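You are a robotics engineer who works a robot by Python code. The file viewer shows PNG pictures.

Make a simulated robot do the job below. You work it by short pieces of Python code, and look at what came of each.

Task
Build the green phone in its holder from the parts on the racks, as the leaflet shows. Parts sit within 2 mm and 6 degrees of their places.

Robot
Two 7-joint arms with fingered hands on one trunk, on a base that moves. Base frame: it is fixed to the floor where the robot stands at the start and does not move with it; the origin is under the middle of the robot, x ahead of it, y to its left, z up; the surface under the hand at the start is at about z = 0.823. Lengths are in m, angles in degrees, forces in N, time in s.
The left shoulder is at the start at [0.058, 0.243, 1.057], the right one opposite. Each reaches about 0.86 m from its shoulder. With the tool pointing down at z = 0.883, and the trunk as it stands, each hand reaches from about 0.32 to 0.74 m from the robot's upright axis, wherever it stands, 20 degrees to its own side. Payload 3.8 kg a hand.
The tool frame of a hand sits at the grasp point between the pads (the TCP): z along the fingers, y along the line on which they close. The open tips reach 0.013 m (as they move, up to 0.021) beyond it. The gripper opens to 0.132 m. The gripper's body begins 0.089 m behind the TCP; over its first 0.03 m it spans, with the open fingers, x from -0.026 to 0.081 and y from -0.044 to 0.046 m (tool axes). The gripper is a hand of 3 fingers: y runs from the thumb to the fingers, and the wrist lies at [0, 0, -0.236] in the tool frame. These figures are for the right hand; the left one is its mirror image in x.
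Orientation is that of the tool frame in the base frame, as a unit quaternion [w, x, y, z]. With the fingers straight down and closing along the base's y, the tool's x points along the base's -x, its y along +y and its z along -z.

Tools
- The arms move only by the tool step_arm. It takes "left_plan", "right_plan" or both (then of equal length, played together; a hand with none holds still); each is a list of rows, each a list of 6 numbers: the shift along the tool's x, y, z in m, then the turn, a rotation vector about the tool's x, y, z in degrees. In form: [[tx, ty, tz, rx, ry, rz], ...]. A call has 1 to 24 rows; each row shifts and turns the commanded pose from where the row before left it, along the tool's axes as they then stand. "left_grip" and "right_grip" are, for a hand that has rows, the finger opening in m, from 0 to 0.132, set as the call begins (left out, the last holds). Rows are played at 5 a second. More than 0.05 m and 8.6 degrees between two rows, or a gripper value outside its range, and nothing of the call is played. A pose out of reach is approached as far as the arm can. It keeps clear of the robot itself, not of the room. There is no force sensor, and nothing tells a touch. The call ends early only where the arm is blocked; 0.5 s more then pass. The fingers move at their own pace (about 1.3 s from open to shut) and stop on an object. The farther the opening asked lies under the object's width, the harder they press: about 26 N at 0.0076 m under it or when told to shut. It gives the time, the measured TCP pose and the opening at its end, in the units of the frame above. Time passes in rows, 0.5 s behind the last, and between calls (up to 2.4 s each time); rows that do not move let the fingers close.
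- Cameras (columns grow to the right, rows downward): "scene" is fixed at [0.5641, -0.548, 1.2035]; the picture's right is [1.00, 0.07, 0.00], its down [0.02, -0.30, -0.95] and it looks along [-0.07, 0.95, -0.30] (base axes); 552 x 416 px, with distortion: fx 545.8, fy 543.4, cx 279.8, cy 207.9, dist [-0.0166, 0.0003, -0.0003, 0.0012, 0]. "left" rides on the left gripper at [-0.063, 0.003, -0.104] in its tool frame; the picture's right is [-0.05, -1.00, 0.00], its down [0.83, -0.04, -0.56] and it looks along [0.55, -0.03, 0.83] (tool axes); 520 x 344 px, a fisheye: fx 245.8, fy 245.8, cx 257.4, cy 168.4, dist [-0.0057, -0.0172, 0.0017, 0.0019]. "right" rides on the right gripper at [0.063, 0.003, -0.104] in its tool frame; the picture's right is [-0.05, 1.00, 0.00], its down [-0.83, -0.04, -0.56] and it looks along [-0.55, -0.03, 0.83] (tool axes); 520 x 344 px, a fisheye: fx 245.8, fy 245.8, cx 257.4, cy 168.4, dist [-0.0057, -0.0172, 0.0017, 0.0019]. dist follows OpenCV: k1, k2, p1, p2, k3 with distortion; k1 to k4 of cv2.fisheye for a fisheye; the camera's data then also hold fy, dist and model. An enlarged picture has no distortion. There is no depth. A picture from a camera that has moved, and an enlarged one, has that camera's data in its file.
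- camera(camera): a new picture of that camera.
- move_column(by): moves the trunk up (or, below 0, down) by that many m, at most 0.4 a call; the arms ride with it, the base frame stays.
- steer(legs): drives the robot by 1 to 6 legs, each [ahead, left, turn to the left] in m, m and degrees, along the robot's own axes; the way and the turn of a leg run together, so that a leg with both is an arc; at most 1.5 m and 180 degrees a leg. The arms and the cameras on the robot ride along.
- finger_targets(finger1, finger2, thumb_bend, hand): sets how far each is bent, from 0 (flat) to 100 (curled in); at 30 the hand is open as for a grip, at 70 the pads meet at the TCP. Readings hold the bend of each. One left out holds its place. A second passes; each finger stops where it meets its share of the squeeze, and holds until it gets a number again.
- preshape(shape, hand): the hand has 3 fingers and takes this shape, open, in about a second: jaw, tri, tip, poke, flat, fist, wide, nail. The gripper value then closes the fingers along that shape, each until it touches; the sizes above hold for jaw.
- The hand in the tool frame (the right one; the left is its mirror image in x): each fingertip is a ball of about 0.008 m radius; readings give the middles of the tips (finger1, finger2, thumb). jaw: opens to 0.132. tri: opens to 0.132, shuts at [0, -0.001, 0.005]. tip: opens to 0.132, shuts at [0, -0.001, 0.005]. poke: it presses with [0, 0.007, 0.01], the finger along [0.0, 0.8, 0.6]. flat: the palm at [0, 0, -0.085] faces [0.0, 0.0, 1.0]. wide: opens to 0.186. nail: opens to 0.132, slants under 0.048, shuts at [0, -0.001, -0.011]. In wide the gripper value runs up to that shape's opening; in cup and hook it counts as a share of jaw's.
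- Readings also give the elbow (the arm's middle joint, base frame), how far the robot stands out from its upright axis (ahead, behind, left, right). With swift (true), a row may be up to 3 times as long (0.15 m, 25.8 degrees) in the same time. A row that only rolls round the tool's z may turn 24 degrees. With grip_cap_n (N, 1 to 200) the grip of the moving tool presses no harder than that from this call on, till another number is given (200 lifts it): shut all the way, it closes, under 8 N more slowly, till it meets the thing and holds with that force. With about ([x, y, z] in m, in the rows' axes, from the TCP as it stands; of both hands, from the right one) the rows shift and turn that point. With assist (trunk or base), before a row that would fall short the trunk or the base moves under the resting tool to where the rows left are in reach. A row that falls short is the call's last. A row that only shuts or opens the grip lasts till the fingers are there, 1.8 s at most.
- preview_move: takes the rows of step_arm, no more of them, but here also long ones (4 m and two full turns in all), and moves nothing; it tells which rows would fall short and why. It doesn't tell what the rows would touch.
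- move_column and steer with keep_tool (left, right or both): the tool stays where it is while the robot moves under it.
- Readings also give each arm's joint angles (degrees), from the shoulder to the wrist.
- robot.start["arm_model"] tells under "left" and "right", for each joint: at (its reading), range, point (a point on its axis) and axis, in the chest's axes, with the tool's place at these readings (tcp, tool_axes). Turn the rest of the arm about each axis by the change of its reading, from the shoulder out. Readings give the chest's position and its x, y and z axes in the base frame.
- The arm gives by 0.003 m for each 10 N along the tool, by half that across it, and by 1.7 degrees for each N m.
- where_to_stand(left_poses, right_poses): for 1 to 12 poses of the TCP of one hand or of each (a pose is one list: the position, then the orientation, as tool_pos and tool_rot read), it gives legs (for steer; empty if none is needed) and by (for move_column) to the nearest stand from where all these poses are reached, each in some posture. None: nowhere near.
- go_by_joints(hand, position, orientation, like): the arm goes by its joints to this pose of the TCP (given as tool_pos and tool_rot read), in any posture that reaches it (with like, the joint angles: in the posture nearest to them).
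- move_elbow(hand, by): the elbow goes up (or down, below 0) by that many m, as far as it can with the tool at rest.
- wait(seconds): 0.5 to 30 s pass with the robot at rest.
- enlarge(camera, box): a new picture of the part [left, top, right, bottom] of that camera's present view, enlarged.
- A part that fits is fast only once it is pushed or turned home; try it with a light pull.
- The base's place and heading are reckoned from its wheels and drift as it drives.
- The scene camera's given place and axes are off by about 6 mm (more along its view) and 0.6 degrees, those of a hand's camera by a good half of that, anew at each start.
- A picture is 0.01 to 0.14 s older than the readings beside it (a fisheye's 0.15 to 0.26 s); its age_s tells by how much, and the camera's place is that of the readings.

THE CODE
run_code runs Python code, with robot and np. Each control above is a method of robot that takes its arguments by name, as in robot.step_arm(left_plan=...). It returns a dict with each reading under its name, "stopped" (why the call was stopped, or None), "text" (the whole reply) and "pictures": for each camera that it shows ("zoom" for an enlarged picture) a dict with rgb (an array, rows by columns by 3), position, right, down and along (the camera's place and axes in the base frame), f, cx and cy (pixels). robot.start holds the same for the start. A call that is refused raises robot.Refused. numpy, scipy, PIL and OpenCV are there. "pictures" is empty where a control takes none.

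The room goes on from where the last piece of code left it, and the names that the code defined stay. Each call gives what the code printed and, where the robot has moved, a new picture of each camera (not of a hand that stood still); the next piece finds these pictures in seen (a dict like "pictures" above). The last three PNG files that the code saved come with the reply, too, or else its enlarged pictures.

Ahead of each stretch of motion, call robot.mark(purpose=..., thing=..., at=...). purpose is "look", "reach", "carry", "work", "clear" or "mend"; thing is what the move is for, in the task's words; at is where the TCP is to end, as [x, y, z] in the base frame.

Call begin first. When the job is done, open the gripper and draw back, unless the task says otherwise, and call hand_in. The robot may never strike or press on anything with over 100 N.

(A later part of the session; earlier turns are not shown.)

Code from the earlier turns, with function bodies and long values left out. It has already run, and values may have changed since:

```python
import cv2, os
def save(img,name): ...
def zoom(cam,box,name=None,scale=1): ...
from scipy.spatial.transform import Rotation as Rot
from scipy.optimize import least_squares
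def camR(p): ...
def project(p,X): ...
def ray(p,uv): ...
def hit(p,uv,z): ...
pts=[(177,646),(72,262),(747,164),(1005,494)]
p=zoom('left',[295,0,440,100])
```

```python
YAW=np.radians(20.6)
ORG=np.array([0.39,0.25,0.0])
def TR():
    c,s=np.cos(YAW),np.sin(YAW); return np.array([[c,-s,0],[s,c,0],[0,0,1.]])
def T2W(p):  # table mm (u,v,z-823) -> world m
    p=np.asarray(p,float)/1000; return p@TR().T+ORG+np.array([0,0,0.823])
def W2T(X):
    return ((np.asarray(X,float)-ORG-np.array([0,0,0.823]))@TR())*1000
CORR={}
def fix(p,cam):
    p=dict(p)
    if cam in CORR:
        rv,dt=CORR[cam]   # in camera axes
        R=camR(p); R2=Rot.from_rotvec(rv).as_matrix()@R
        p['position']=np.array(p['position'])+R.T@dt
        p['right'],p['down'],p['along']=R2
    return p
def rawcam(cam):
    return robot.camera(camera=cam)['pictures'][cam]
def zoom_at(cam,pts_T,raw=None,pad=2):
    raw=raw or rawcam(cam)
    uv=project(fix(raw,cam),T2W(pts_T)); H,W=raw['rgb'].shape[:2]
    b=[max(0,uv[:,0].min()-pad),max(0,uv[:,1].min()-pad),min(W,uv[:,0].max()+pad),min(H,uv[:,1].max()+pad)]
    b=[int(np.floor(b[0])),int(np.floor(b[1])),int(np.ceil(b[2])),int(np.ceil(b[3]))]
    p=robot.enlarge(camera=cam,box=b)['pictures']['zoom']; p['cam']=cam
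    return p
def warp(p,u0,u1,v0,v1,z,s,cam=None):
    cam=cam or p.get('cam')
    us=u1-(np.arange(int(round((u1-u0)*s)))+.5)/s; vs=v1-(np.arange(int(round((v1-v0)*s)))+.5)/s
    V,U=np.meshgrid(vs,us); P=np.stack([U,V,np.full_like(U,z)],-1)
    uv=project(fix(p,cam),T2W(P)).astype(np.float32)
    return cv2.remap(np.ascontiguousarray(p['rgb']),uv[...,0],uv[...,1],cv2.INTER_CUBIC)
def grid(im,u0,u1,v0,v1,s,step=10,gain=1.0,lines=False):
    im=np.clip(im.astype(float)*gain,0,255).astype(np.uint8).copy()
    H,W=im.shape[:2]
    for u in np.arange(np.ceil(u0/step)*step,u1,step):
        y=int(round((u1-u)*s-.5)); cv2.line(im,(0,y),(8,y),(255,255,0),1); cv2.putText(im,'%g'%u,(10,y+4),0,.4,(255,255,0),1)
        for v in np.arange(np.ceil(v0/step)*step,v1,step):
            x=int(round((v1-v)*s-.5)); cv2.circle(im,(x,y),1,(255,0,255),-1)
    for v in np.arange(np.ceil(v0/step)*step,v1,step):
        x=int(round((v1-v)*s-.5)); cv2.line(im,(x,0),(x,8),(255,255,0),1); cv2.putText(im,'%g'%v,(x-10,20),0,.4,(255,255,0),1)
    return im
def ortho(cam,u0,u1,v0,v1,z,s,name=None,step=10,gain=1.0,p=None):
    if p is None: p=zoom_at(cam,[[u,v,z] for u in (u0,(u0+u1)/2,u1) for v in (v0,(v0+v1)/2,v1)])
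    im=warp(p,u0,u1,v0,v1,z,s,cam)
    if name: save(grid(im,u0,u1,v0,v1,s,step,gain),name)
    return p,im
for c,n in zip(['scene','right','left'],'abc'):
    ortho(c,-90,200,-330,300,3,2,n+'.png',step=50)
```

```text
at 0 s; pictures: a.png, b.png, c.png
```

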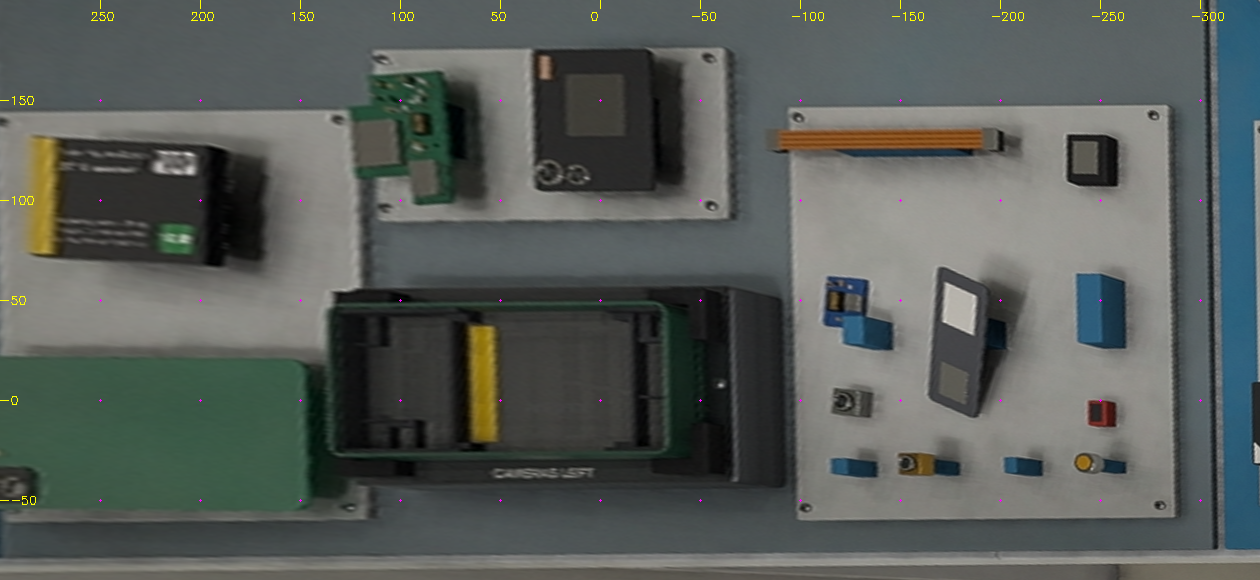

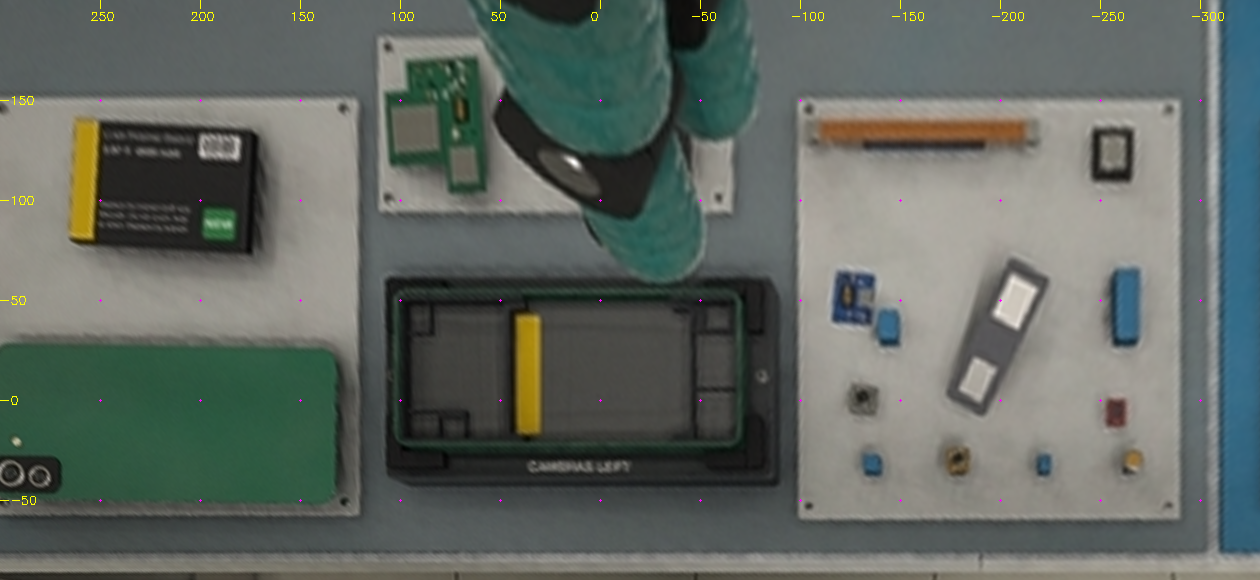

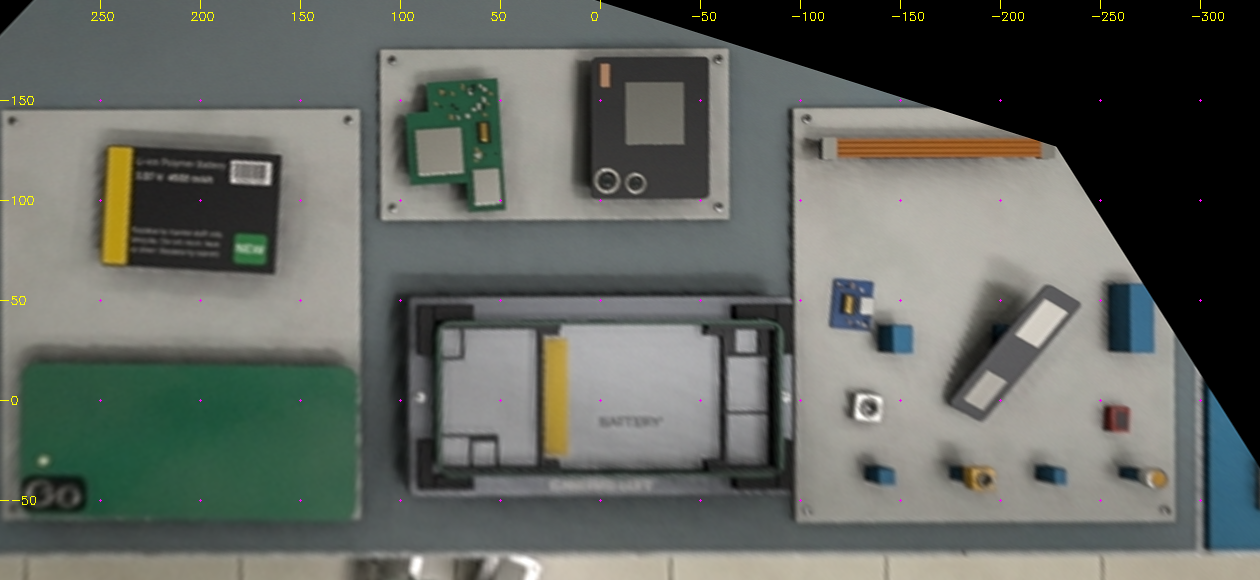

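```python
SCR={'s1':(-53,-104,3.5),'s2':(-53,-284,3.5),'s3':(144,-284,3.5),'s4':(144,-104,3.5),
     'm1':(98,-58,3.5),'m2':(172,-58,3.5),'m3':(173,106,3.5),'m4':(98,105,3.5),
     'b1':(-52,127,3.5),'b2':(143,128,3.5),'b3':(143,296,3.5),'b4':(-52,296,3.5),
     'h1':(8,-84,15),'h2':(8,98,15)}
def inview(raw,cam,P,m=4):
    uv=project(fix(raw,cam),T2W(P)); H,W=raw['rgb'].shape[:2]
    return m<uv[0]<W-m and m<uv[1]<H-m
def sheet(tiles,name,ncol=5):
    h=max(t.shape[0] for t in tiles); w=max(t.shape[1] for t in tiles)
    n=len(tiles); nr=(n+ncol-1)//ncol; out=np.zeros((nr*(h+4),min(n,ncol)*(w+4),3),np.uint8)
    for i,t in enumerate(tiles):
        y=(i//ncol)*(h+4); x=(i%ncol)*(w+4); out[y:y+t.shape[0],x:x+t.shape[1]]=t
    save(out,name)
Z0={}
for c,n in zip(['scene','right','left'],'abc'):
    raw=rawcam(c); tiles=[]
    for k,P in SCR.items():
        if not inview(raw,c,P): continue
        h=10
        p=zoom_at(c,[[P[0]+a,P[1]+b,P[2]] for a in(-h,h) for b in(-h,h)],raw)
        Z0[c,k]=p
        im=warp(p,P[0]-h,P[0]+h,P[1]-h,P[1]+h,P[2],10)
        cv2.putText(im,k+' f%d'%p['f'],(2,12),0,.45,(255,255,0),1); cv2.drawMarker(im,(100,100),(255,0,255),0,8)
        tiles.append(im)
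    sheet(tiles,n+'.png')
```

```text
at 0 s; pictures: a.png, b.png, c.png
```

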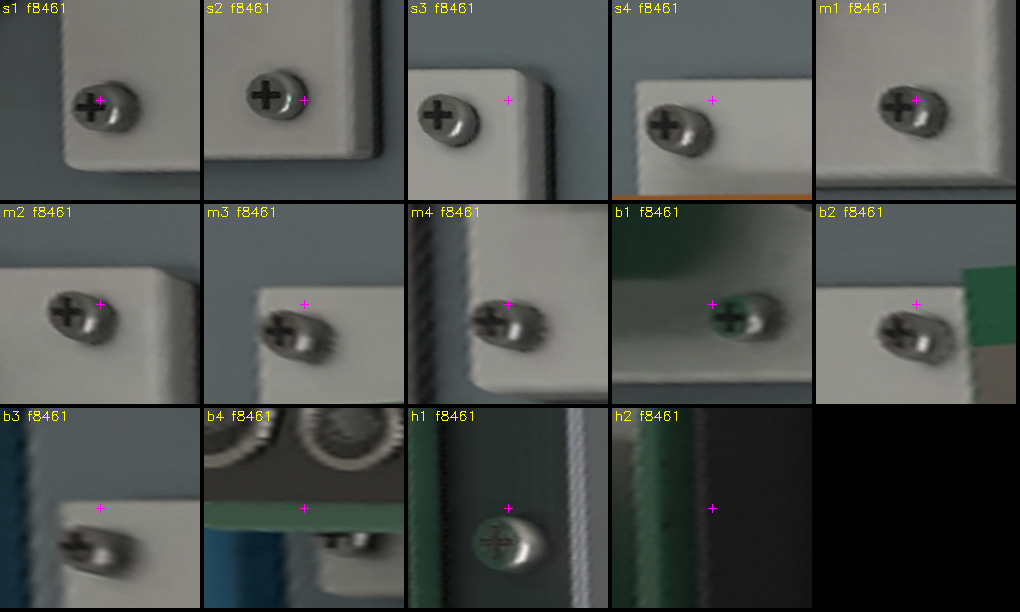

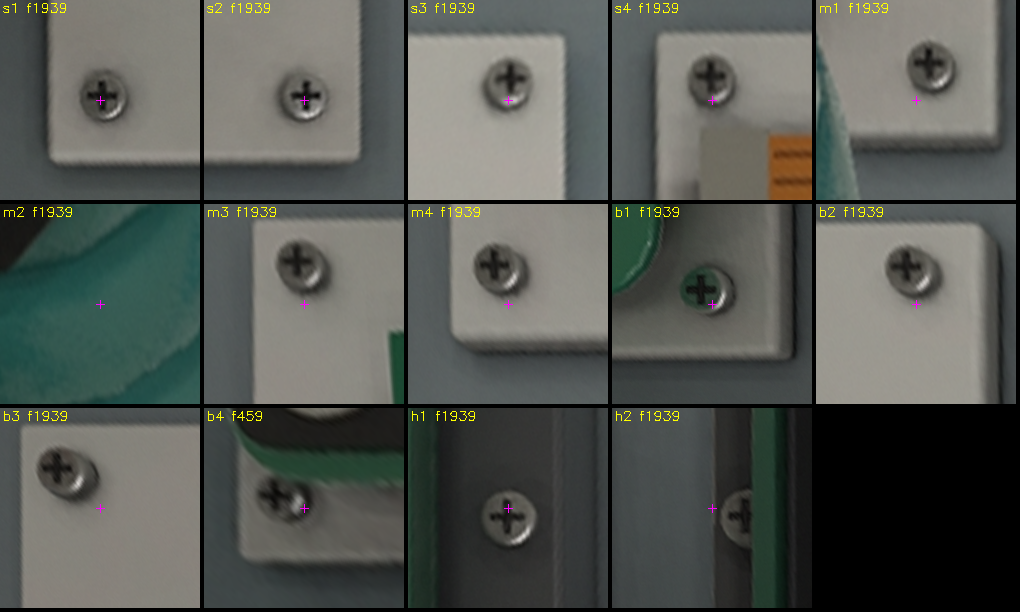

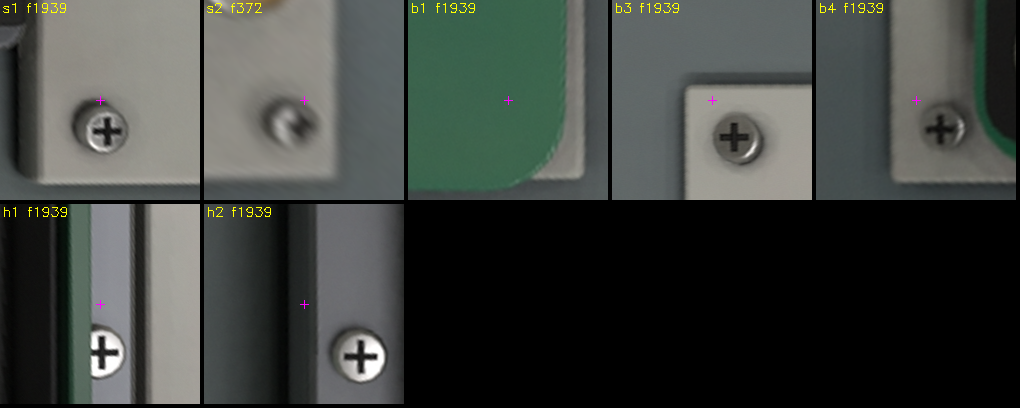

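```python
def cross_tmpl(s=10):
    n=int(3.6*s)|1; c=n//2; yy,xx=np.mgrid[:n,:n]; x=(xx-c)/s; y=(yy-c)/s
    t=((np.abs(x)<0.36)&(np.abs(y)<1.45))|((np.abs(y)<0.36)&(np.abs(x)<1.45))
    t=cv2.GaussianBlur(1-t.astype(np.float32),(0,0),0.15*s)
    return t,(np.hypot(x,y)<1.7).astype(np.float32)
def find_cross(p,P,h=9,s=10):
    im=warp(p,P[0]-h,P[0]+h,P[1]-h,P[1]+h,P[2],s); g=cv2.cvtColor(im,cv2.COLOR_RGB2GRAY).astype(np.float32)
    t,m=cross_tmpl(s); r=cv2.matchTemplate(g,t,cv2.TM_CCOEFF_NORMED,mask=m); r=np.nan_to_num(r,posinf=0,neginf=0)
    sd=np.sqrt(np.maximum(cv2.blur(g*g,t.shape)-cv2.blur(g,t.shape)**2,0)); c=t.shape[0]//2
    r[sd[c:c+r.shape[0],c:c+r.shape[1]]<4]=0
    y,x=np.unravel_index(r[1:-1,1:-1].argmax(),(r.shape[0]-2,r.shape[1]-2)); y+=1;x+=1
    dx=(r[y,x-1]-r[y,x+1])/(2*(r[y,x-1]-2*r[y,x]+r[y,x+1])-1e-9); dy=(r[y-1,x]-r[y+1,x])/(2*(r[y-1,x]-2*r[y,x]+r[y+1,x])-1e-9)
    X=x+dx+c; Y=y+dy+c
    Q=np.array([P[0]+h-(Y+.5)/s,P[1]+h-(X+.5)/s,P[2]])
    cv2.drawMarker(im,(int(round(X)),int(round(Y))),(255,0,0),0,8)
    return Q,r[y,x],im
OBS=[]   # cam, poseid, name, pos, R, dir(cam axes, unit)
def addobs(p,cam,pid,name,Q,w=1.0):
    q=fix(p,cam); d=camR(q)@(T2W(Q)-q['position']); d/=np.linalg.norm(d)
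    OBS.append(dict(cam=cam,pid=pid,name=name,pos=np.array(p['position'],float),R=camR(p),d=d,w=w))
tiles=[]
pl=robot.enlarge(camera='left',box=[255,0,400,30])['pictures']['zoom']; pl['cam']='left'; print(pl['f'])
for k in ['m1','m2','m3','m4','b2','s4']: Z0['left',k]=pl
skip={('scene','b4'),('scene','h2'),('right','m2'),('right','b4'),('right','h2'),('left','s2'),('left','b1')}
for (c,k),p in Z0.items():
    if (c,k) in skip: continue
    Q,sc,im=find_cross(p,SCR[k]); cv2.putText(im,'%s %s %.2f'%(c,k,sc),(2,12),0,.45,(255,255,0),1); tiles.append(im)
    print(c,k,Q,round(float(sc),2))
sheet(tiles,'a.png',7)
```

```text
615.1
scene s1 [ -53.7372 -103.1002    3.5   ] 0.96
scene s2 [ -52.5096 -280.1999    3.5   ] 0.94
scene s3 [ 142.5059 -276.9771    3.5   ] 0.96
scene s4 [141.4732 -99.3138   3.5   ] 0.95
scene m1 [ 97.2957 -56.2365   3.5   ] 0.93
scene m2 [171.2099 -54.7201   3.5   ] 0.95
scene m3 [170.2715 108.4574   3.5   ] 0.92
scene m4 [ 96.2644 106.7399   3.5   ] 0.9
scene b1 [-53.3338 125.2465   3.5   ] 0.94
scene b2 [140.1117 129.7764   3.5   ] 0.9
scene b3 [139.1297 298.3745   3.5   ] 0.85
scene h1 [  4.5816 -82.8535  15.    ] 0.66
right s1 [ -52.5886 -104.2044    3.5   ] 0.96
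right s2 [ -52.5429 -284.21      3.5   ] 0.96
right s3 [ 146.157  -284.2648    3.5   ] 0.97
right s4 [ 146.3746 -103.8739    3.5   ] 0.96
right m1 [101.7074 -59.2812   3.5   ] 0.96
right m3 [177.2791 106.7007   3.5   ] 0.96
right m4 [101.8919 106.3739   3.5   ] 0.96
right b1 [-50.5608 128.1186   3.5   ] 0.93
right b2 [146.7451 128.9747   3.5   ] 0.96
right b3 [146.9866 300.3017   3.5   ] 0.95
right h1 [  7.104  -83.8822  15.    ] 0.89
left s1 [ -56.1482 -104.7521    3.5   ] 0.93
left b3 [139.2608 293.7805   3.5   ] 0.96
left b4 [-54.96   293.5396   3.5   ] 0.97
left h1 [  3.1306 -84.2357  15.    ] 0.83
left h2 [ 2.7156 92.3233 15.    ] 0.86
left m1 [105.05 -50.95   3.5 ] 0.0
left m2 [179.05 -50.95   3.5 ] 0.0
left m3 [180.05 113.05   3.5 ] 0.0
left m4 [ 95.9526 103.6977   3.5   ] 0.91
left b2 [137.0142 120.7397   3.5   ] 0.25
left s4 [151.05 -96.95   3.5 ] 0.0
at 0 s; pictures: a.png
```

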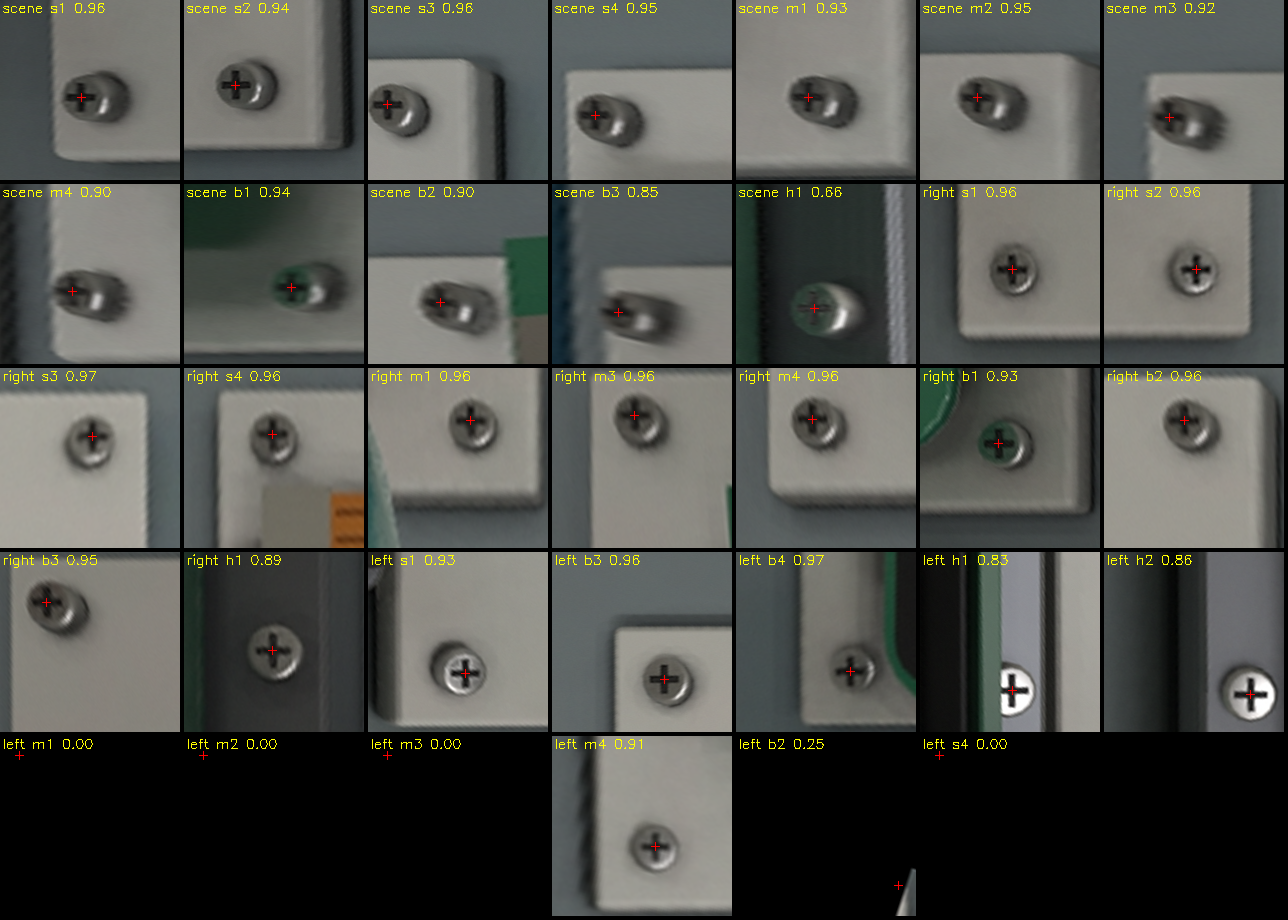

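```python
pl=zoom_at('left',[[u,v,3] for u in(-90,200) for v in (-130,300)]); print(pl['f'])
pl2=robot.enlarge(camera='left',box=[240,0,440,60])['pictures']['zoom']; pl2['cam']='left'; print(pl2['f'])
for k in ['m1','m2','m3','b2','s4']:
    print(k,find_cross(pl,SCR[k])[:2],find_cross(pl2,SCR[k])[:2])
    Z0['left',k]=pl2
OBS.clear()
for (c,k),p in Z0.items():
    if (c,k) in skip: continue
    Q,sc,im=find_cross(p,SCR[k])
    if sc>0.8 or (c,k)==('scene','h1'): addobs(p,c,0,k,Q,1.0 if p['f']>1000 else 0.4)
PTS={k:np.array(v,float) for k,v in SCR.items()}
POSEC={}
def bundle(verbose=True,sig_pose=(0.0004,0.0012)):
    cams=['scene','right','left']; names=sorted({o['name'] for o in OBS}); 
    poses=sorted({(o['cam'],o['pid']) for o in OBS if o['cam']!='scene'})
    ni={n:i for i,n in enumerate(names)}; pi={n:i for i,n in enumerate(poses)}
    x0=np.concatenate([np.zeros(18),np.concatenate([PTS[n] for n in names])/1000,np.zeros(6*len(poses))])
    ci=np.array([cams.index(o['cam']) for o in OBS]); nn=np.array([ni[o['name']] for o in OBS]); pp=np.array([pi.get((o['cam'],o['pid']),-1) for o in OBS])
    Rs=np.array([o['R'] for o in OBS]); Ps=np.array([o['pos'] for o in OBS]); D=np.array([o['d'] for o in OBS]); Wt=np.array([o['w'] for o in OBS])
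    def f(x,raw=False):
        C=x[:18].reshape(3,6); X=x[18:18+3*len(names)].reshape(-1,3); Pz=np.vstack([x[18+3*len(names):].reshape(-1,6),np.zeros(6)])
        cc=C[ci]+Pz[pp]; Xw=T2W(X[nn]*1000)
        loc=np.einsum('nij,nj->ni',Rs,Xw-Ps)-cc[:,3:]
        loc=Rot.from_rotvec(cc[:,:3]).apply(loc); dist=np.linalg.norm(loc,axis=1,keepdims=True)
        e=np.cross(loc/dist,D)*dist*1000
        if raw: return e
        r=[(e*Wt[:,None]/0.07).ravel()]
        r.append(C[0]/np.array([.006,.006,.006,.003,.003,.005]))
        for i in(1,2): r.append(C[i]/np.array([.0035,.0035,.0035,.002,.002,.003]))
        r.append((Pz[:-1]/np.array([sig_pose[1]]*3+[sig_pose[0]]*3)).ravel())
        zs=np.array([X[ni[n],2] for n in names if n in SCR and n[0]!='h'])*1000; r.append((zs-zs.mean())/0.02); r.append([(zs.mean()-4)/3])
        if 'h1' in ni and 'h2' in ni: r.append([(X[ni['h1'],2]-X[ni['h2'],2])*1000/0.02])
        r.append(((X*1000-np.array([PTS[n] for n in names]))/30).ravel())
        return np.concatenate(r)
    s=least_squares(f,x0,x_scale=1e-3,loss='soft_l1',f_scale=2.0); x=s.x
    for i,c in enumerate(cams): CORR[c]=(x[6*i:6*i+3],x[6*i+3:6*i+6])
    for n in names: PTS[n]=x[18+3*ni[n]:21+3*ni[n]]*1000
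    for q in poses: POSEC[q]=x[18+3*len(names)+6*pi[q]:][:6]
    e=np.linalg.norm(f(x,True),axis=1)
    if verbose:
        cov=np.linalg.pinv(s.jac.T@s.jac); sd=np.sqrt(np.diag(cov))
        for i,c in enumerate(cams): print(c,'rot deg',np.degrees(CORR[c][0]).round(2),'dt mm',(CORR[c][1]*1000).round(2),'sd',np.degrees(sd[6*i:6*i+3]).round(2),(sd[6*i+3:6*i+6]*1000).round(2))
        print('rms',np.sqrt((e**2).mean()).round(3),'worst',[(OBS[i]['cam'],OBS[i]['pid'],OBS[i]['name'],e[i].round(2)) for i in np.argsort(-e)[:5]])
    return s
s=bundle()
for k,v in PTS.items(): print(k,v.round(2))
```

```text
231.3
395.0
m1 (array([ 96.8536, -59.6141,   3.5   ]), np.float32(0.6432806)) (array([ 96.479 , -59.7468,   3.5   ]), np.float32(0.78547287))
m2 (array([179.05, -50.95,   3.5 ]), np.float32(0.0)) (array([179.05, -50.95,   3.5 ]), np.float32(0.0))
m3 (array([170.1709, 104.0965,   3.5   ]), np.float32(0.7859439)) (array([167.2078, 110.5639,   3.5   ]), np.float32(0.33289686))
b2 (array([140.1435, 125.9629,   3.5   ]), np.float32(0.7539168)) (array([139.9123, 125.8753,   3.5   ]), np.float32(0.91547537))
s4 (array([151.05, -96.95,   3.5 ]), np.float32(0.0)) (array([151.05, -96.95,   3.5 ]), np.float32(0.0))
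scene rot deg [ 0.23 -0.13 -0.37] dt mm [-0.08 -3.66 -8.26] sd [0.02 0.12 0.05] [2.03 1.58 4.32]
right rot deg [-0.13  0.1   0.22] dt mm [ 1.71 -1.59  2.31] sd [0.09 0.1  0.12] [1.74 1.53 1.74]
left rot deg [0.01 0.13 0.15] dt mm [ 1.   -0.56 -0.79] sd [0.16 0.11 0.13] [1.82 1.58 1.73]
rms 0.022 worst [('left', 0, 'm4', np.float64(0.07)), ('left', 0, 'b2', np.float64(0.06)), ('right', 0, 'h1', np.float64(0.03)), ('scene', 0, 'h1', np.float64(0.03)), ('scene', 0, 'b3', np.float64(0.02))]
s1 [ -54.71 -104.15    3.96]
s2 [ -54.1  -282.32    3.96]
s3 [ 142.05 -281.67    3.96]
s4 [ 141.45 -103.51    3.96]
m1 [ 97.3  -59.59   3.96]
m2 [171.33 -59.33   3.96]
m3 [170.79 103.84   3.96]
m4 [ 96.74 103.58   3.96]
b1 [-53.46 125.09   3.96]
b2 [140.71 125.77   3.96]
b3 [140.12 293.95   3.97]
b4 [-54.35 293.43   3.96]
h1 [  4.29 -83.93  15.17]
h2 [ 3.61 92.1  15.17]
at 0 s; pictures: 067_zoom.png, 068_zoom.png
```

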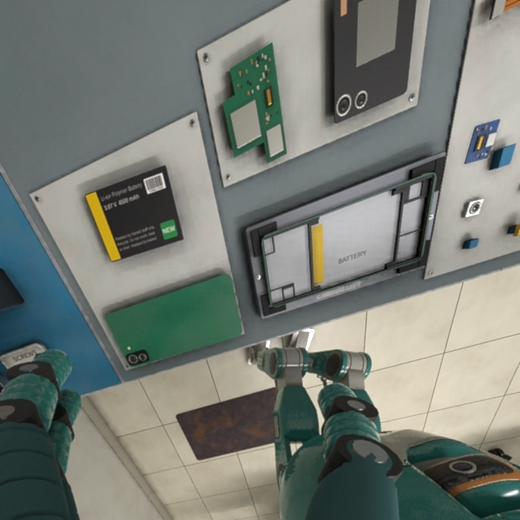

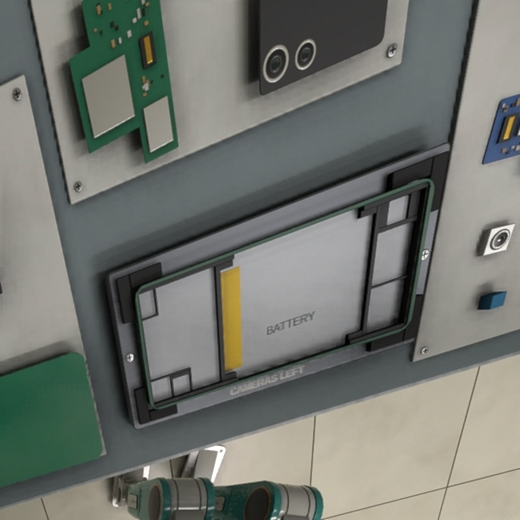

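```python
def reframe():
    global YAW,ORG
    Wp={k:T2W(v) for k,v in PTS.items()}
    d=(Wp['b3']-Wp['s3'])+(Wp['b4']-Wp['s2'])
    YAW=np.arctan2(d[1],d[0])-np.pi/2
    ORG=(Wp['h1']+Wp['h2'])/2; ORG[2]=Wp['s1'][2]-0.823-0.004
    for k in PTS: PTS[k]=W2T(Wp[k])
reframe(); print(np.degrees(YAW),ORG)
for k,v in PTS.items(): print(k,v.round(2))
for c,n in zip(['scene','right','left'],'abc'):
    ortho(c,-45,45,20,95,17,12,n+'.png',step=5,gain=1.6 if c!='left' else 1.2)
```

```text
20.708680258027847 [ 0.3923  0.2552 -0.    ]
s1 [ -58.86 -108.11    4.  ]
s2 [ -58.59 -286.29    4.  ]
s3 [ 137.56 -286.01    4.  ]
s4 [ 137.29 -107.85    4.  ]
m1 [ 93.22 -63.85   4.  ]
m2 [167.26 -63.73   4.  ]
m3 [167.03  99.45   4.  ]
m4 [92.98 99.33  4.  ]
b1 [-57.18 121.12   4.  ]
b2 [136.99 121.43   4.  ]
b3 [136.72 289.61   4.  ]
b4 [-57.75 289.46   4.  ]
h1 [  0.17 -88.02  15.21]
h2 [-0.17 88.02 15.21]
at 0 s; pictures: a.png, b.png, c.png
```

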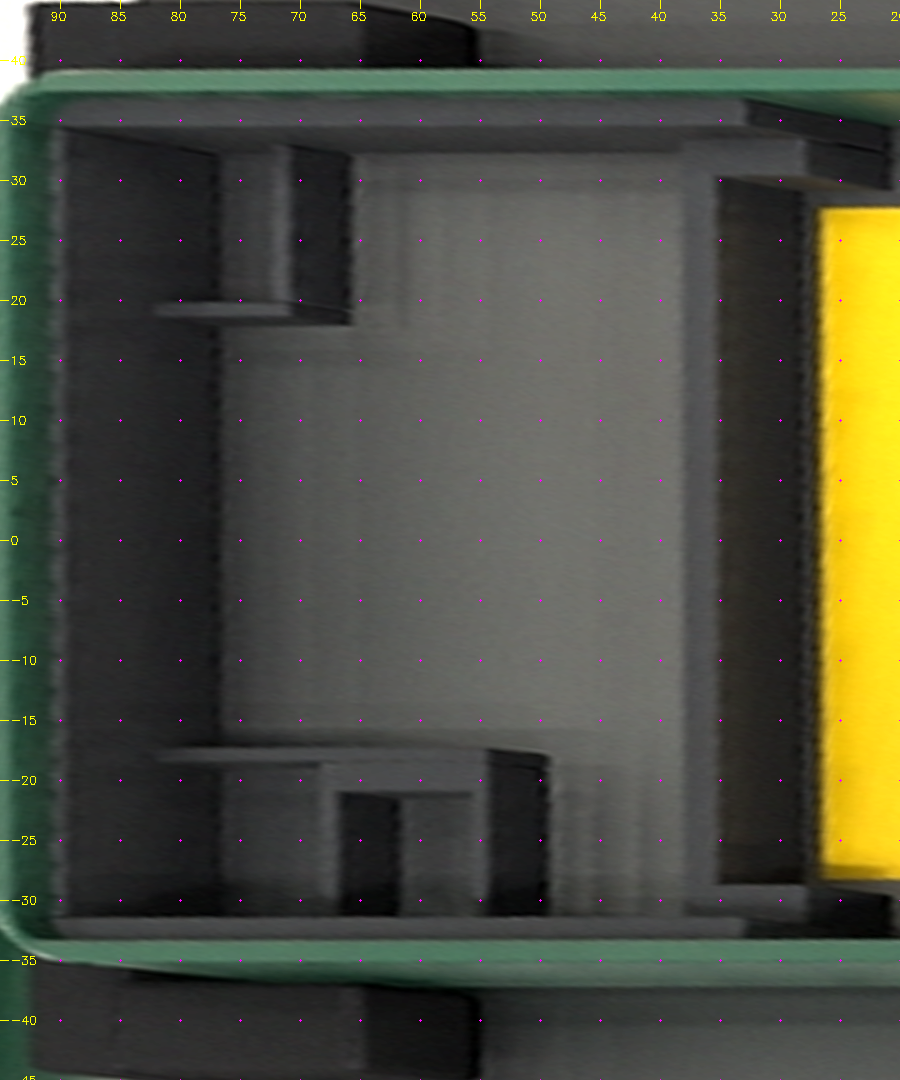

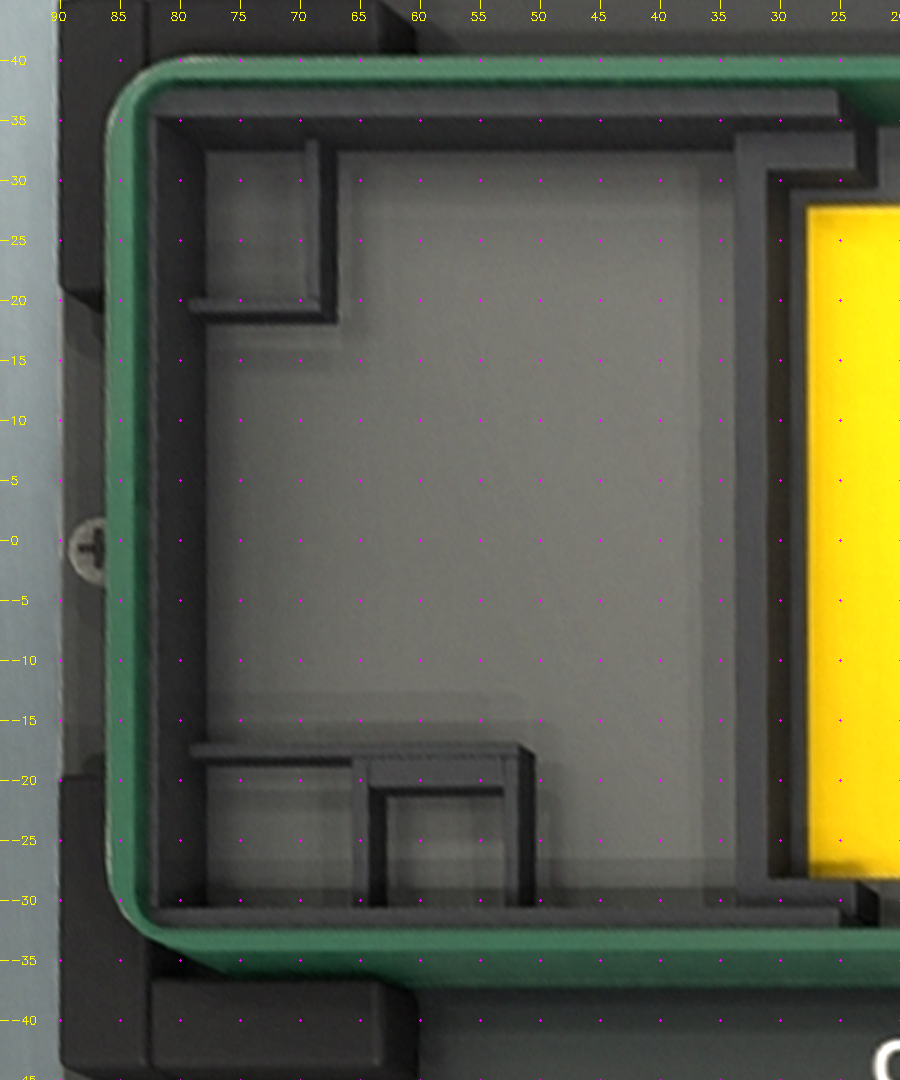

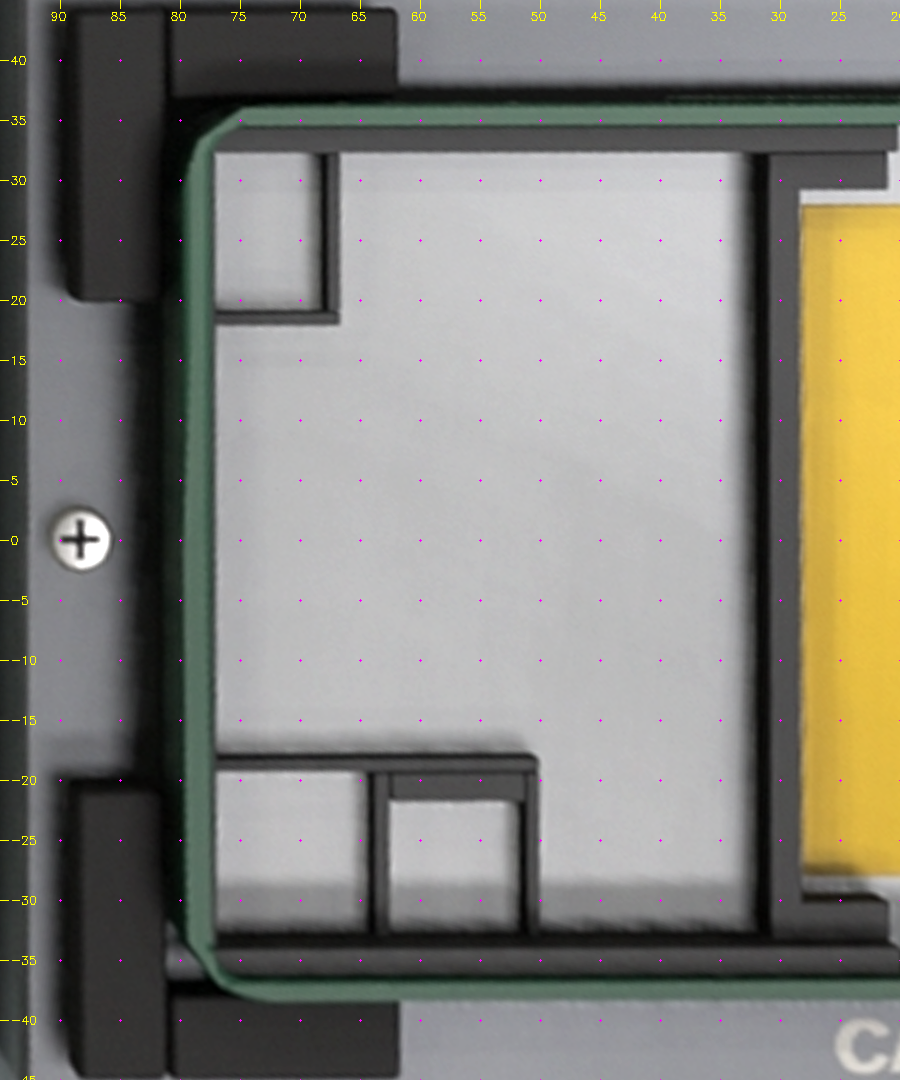

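```python
CP={c:W2T(fix(rawcam(c),c)['position']) for c in ['scene','right','left']}; print(CP)
for c,n in zip(['scene','right','left'],'abc'):
    ortho(c,-45,45,-95,-35,16.2,12,n+'.png',step=5,gain=1.8 if c!='left' else 1.2)
```

```text
{'scene': array([-125.2894, -818.5551,  386.511 ]), 'right': array([-161.4987, -190.1838,  362.7346]), 'left': array([ 42.5507, 140.5764, 317.7776])}
at 0 s; pictures: a.png, b.png, c.png
```

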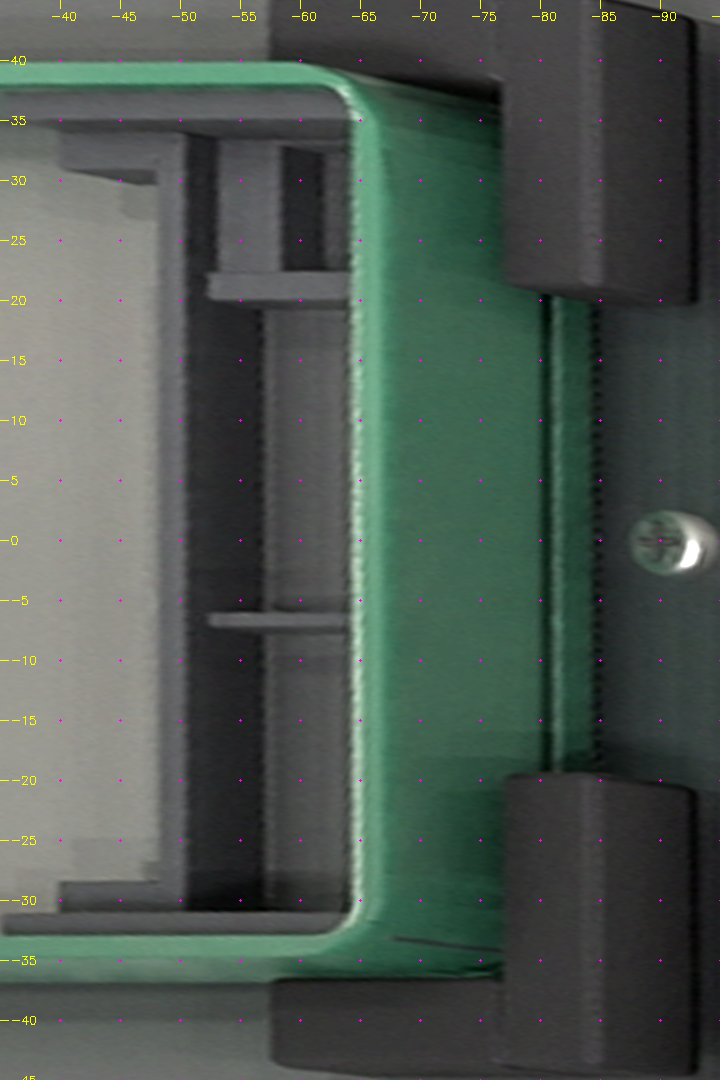

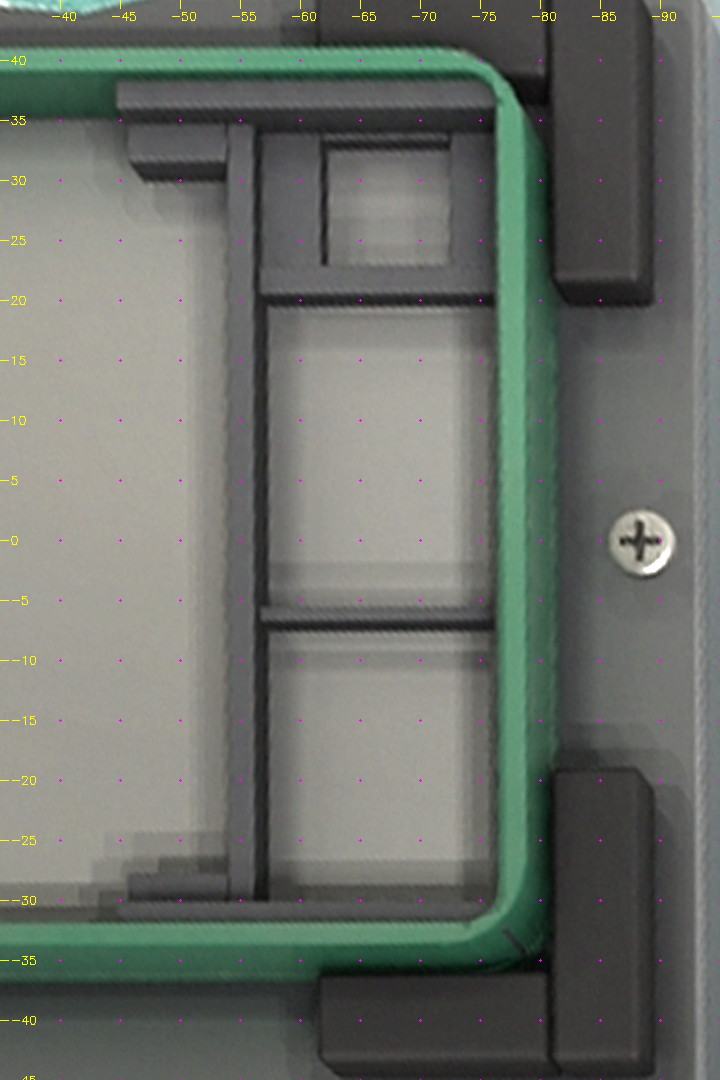

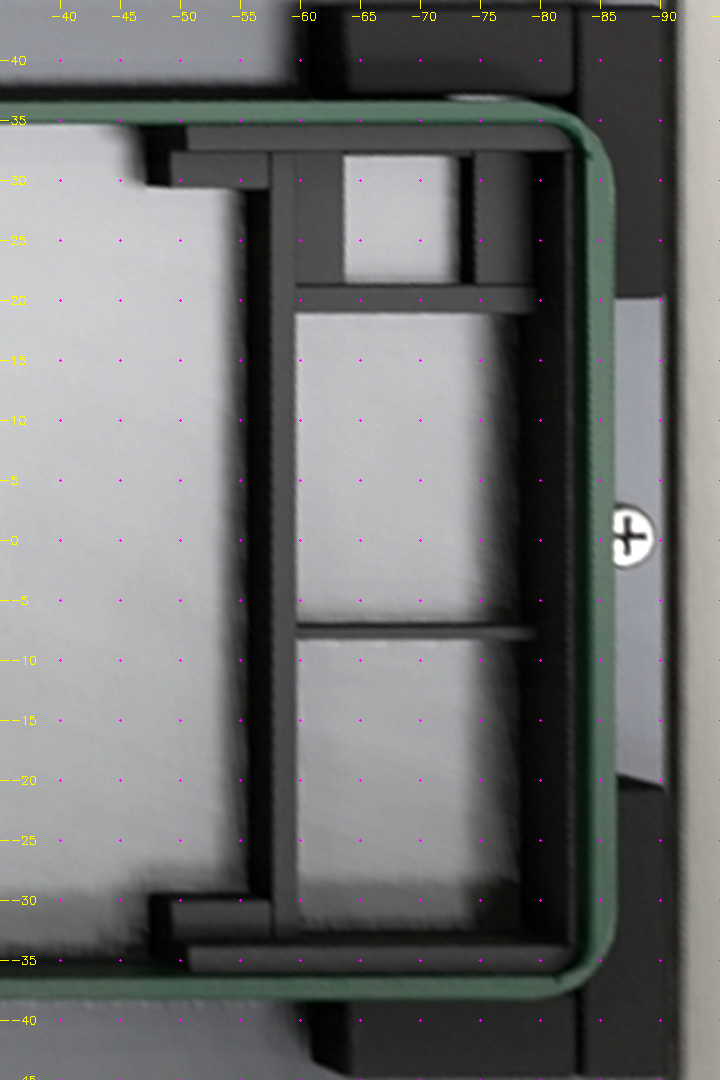

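```python
def multi(cams,c,h,z,s,gain=1.2,step=5):
    out=[]
    for cam in cams:
        hu,hv=(h,h) if np.isscalar(h) else h
        p,im=ortho(cam,c[0]-hu,c[0]+hu,c[1]-hv,c[1]+hv,z,s)
        im=grid(im,c[0]-hu,c[0]+hu,c[1]-hv,c[1]+hv,s,step,gain); cv2.putText(im,'%s z=%g'%(cam,z),(40,im.shape[0]-6),0,.5,(255,255,0),1); out.append(im)
    return out
C3=['scene','right','left']
sheet(multi(C3,(-6,-135),13,7,16)+multi(C3,(-37,-180),13,15,16),'a.png',3)
sheet(multi(C3,(-12,-260),13,6,16)+multi(C3,(-37,-267),13,14,16),'b.png',3)
sheet(multi(C3,(42,-133),20,4,10)+multi(C3[:2],(116,-258),20,7,10),'c.png',3)
```

```text
at 0 s; pictures: a.png, b.png, c.png
```

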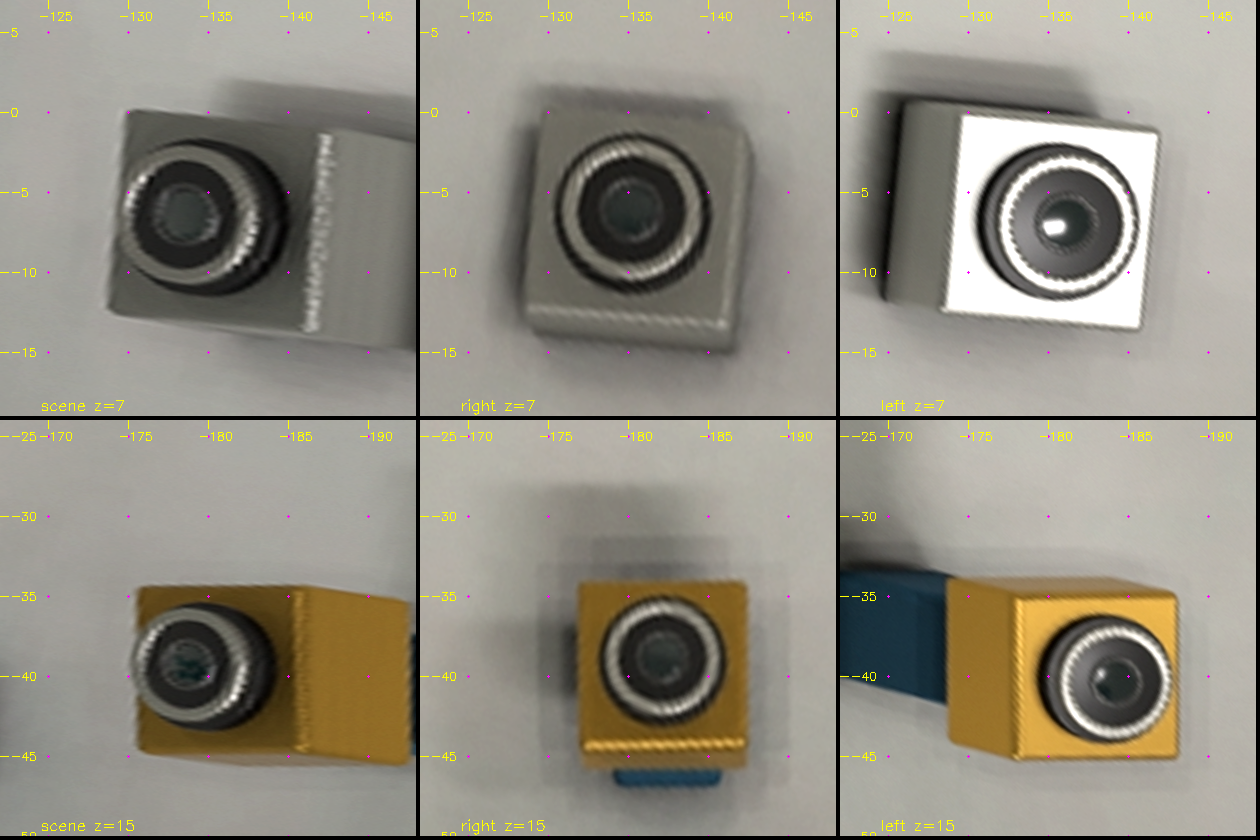

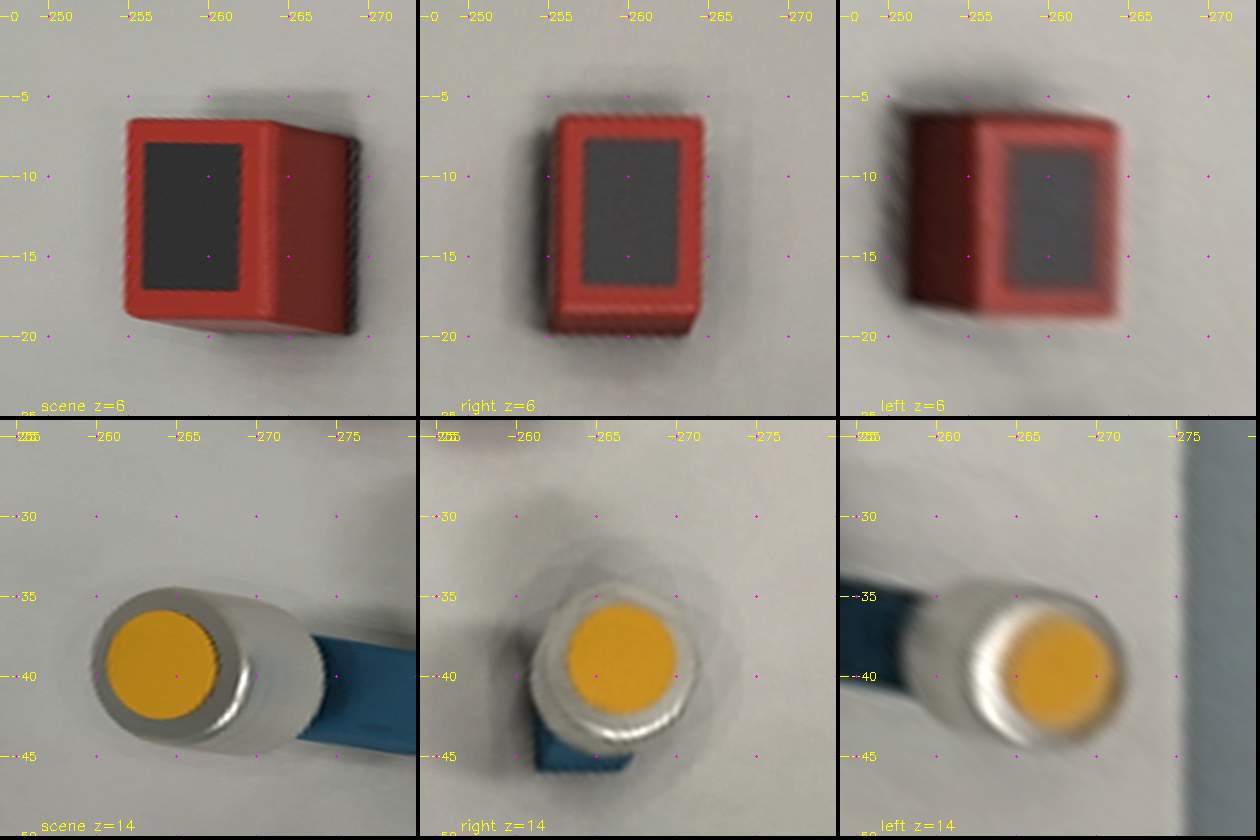

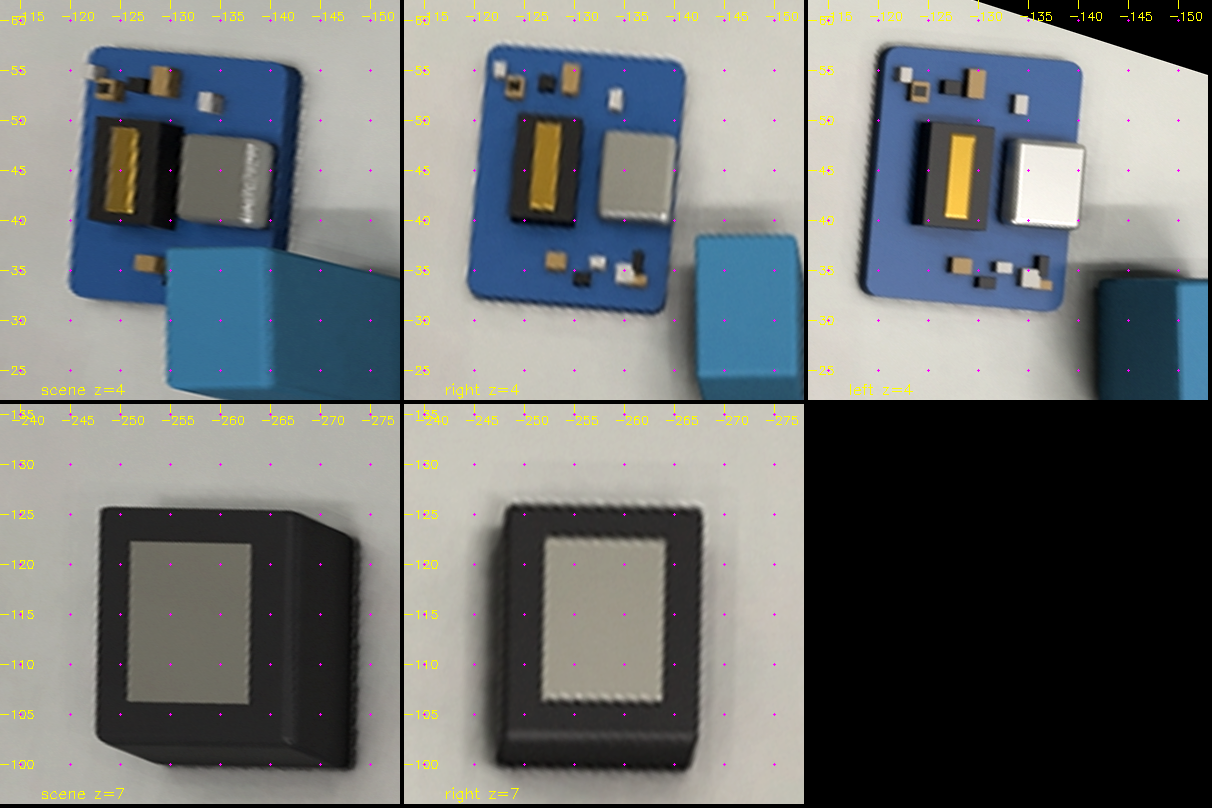

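```python
def multi2(cams,c,h,z,s,gain=1.2,step=5):
    out=[]
    for cam in cams:
        hu,hv=(h,h) if np.isscalar(h) else h
        if cam=='leftwide':
            p=pl2; cam='left'; im=warp(p,c[0]-hu,c[0]+hu,c[1]-hv,c[1]+hv,z,s,'left')
        else: p,im=ortho(cam,c[0]-hu,c[0]+hu,c[1]-hv,c[1]+hv,z,s)
        im=grid(im,c[0]-hu,c[0]+hu,c[1]-hv,c[1]+hv,s,step,gain); cv2.putText(im,'%s z=%g'%(cam,z),(40,im.shape[0]-6),0,.5,(255,255,0),1); out.append(im)
    return out
sheet(multi2(['scene','right','leftwide'],(128,72),(40,30),12,8),'a.png',3)
sheet(multi2(C3,(94,205),(38,52),16,6,step=10),'b.png',2)
sheet(multi2(['scene','right'],(122,-168),(14,66),13,10),'c.png',1)
```

```text
at 0 s; pictures: a.png, b.png, c.png
```

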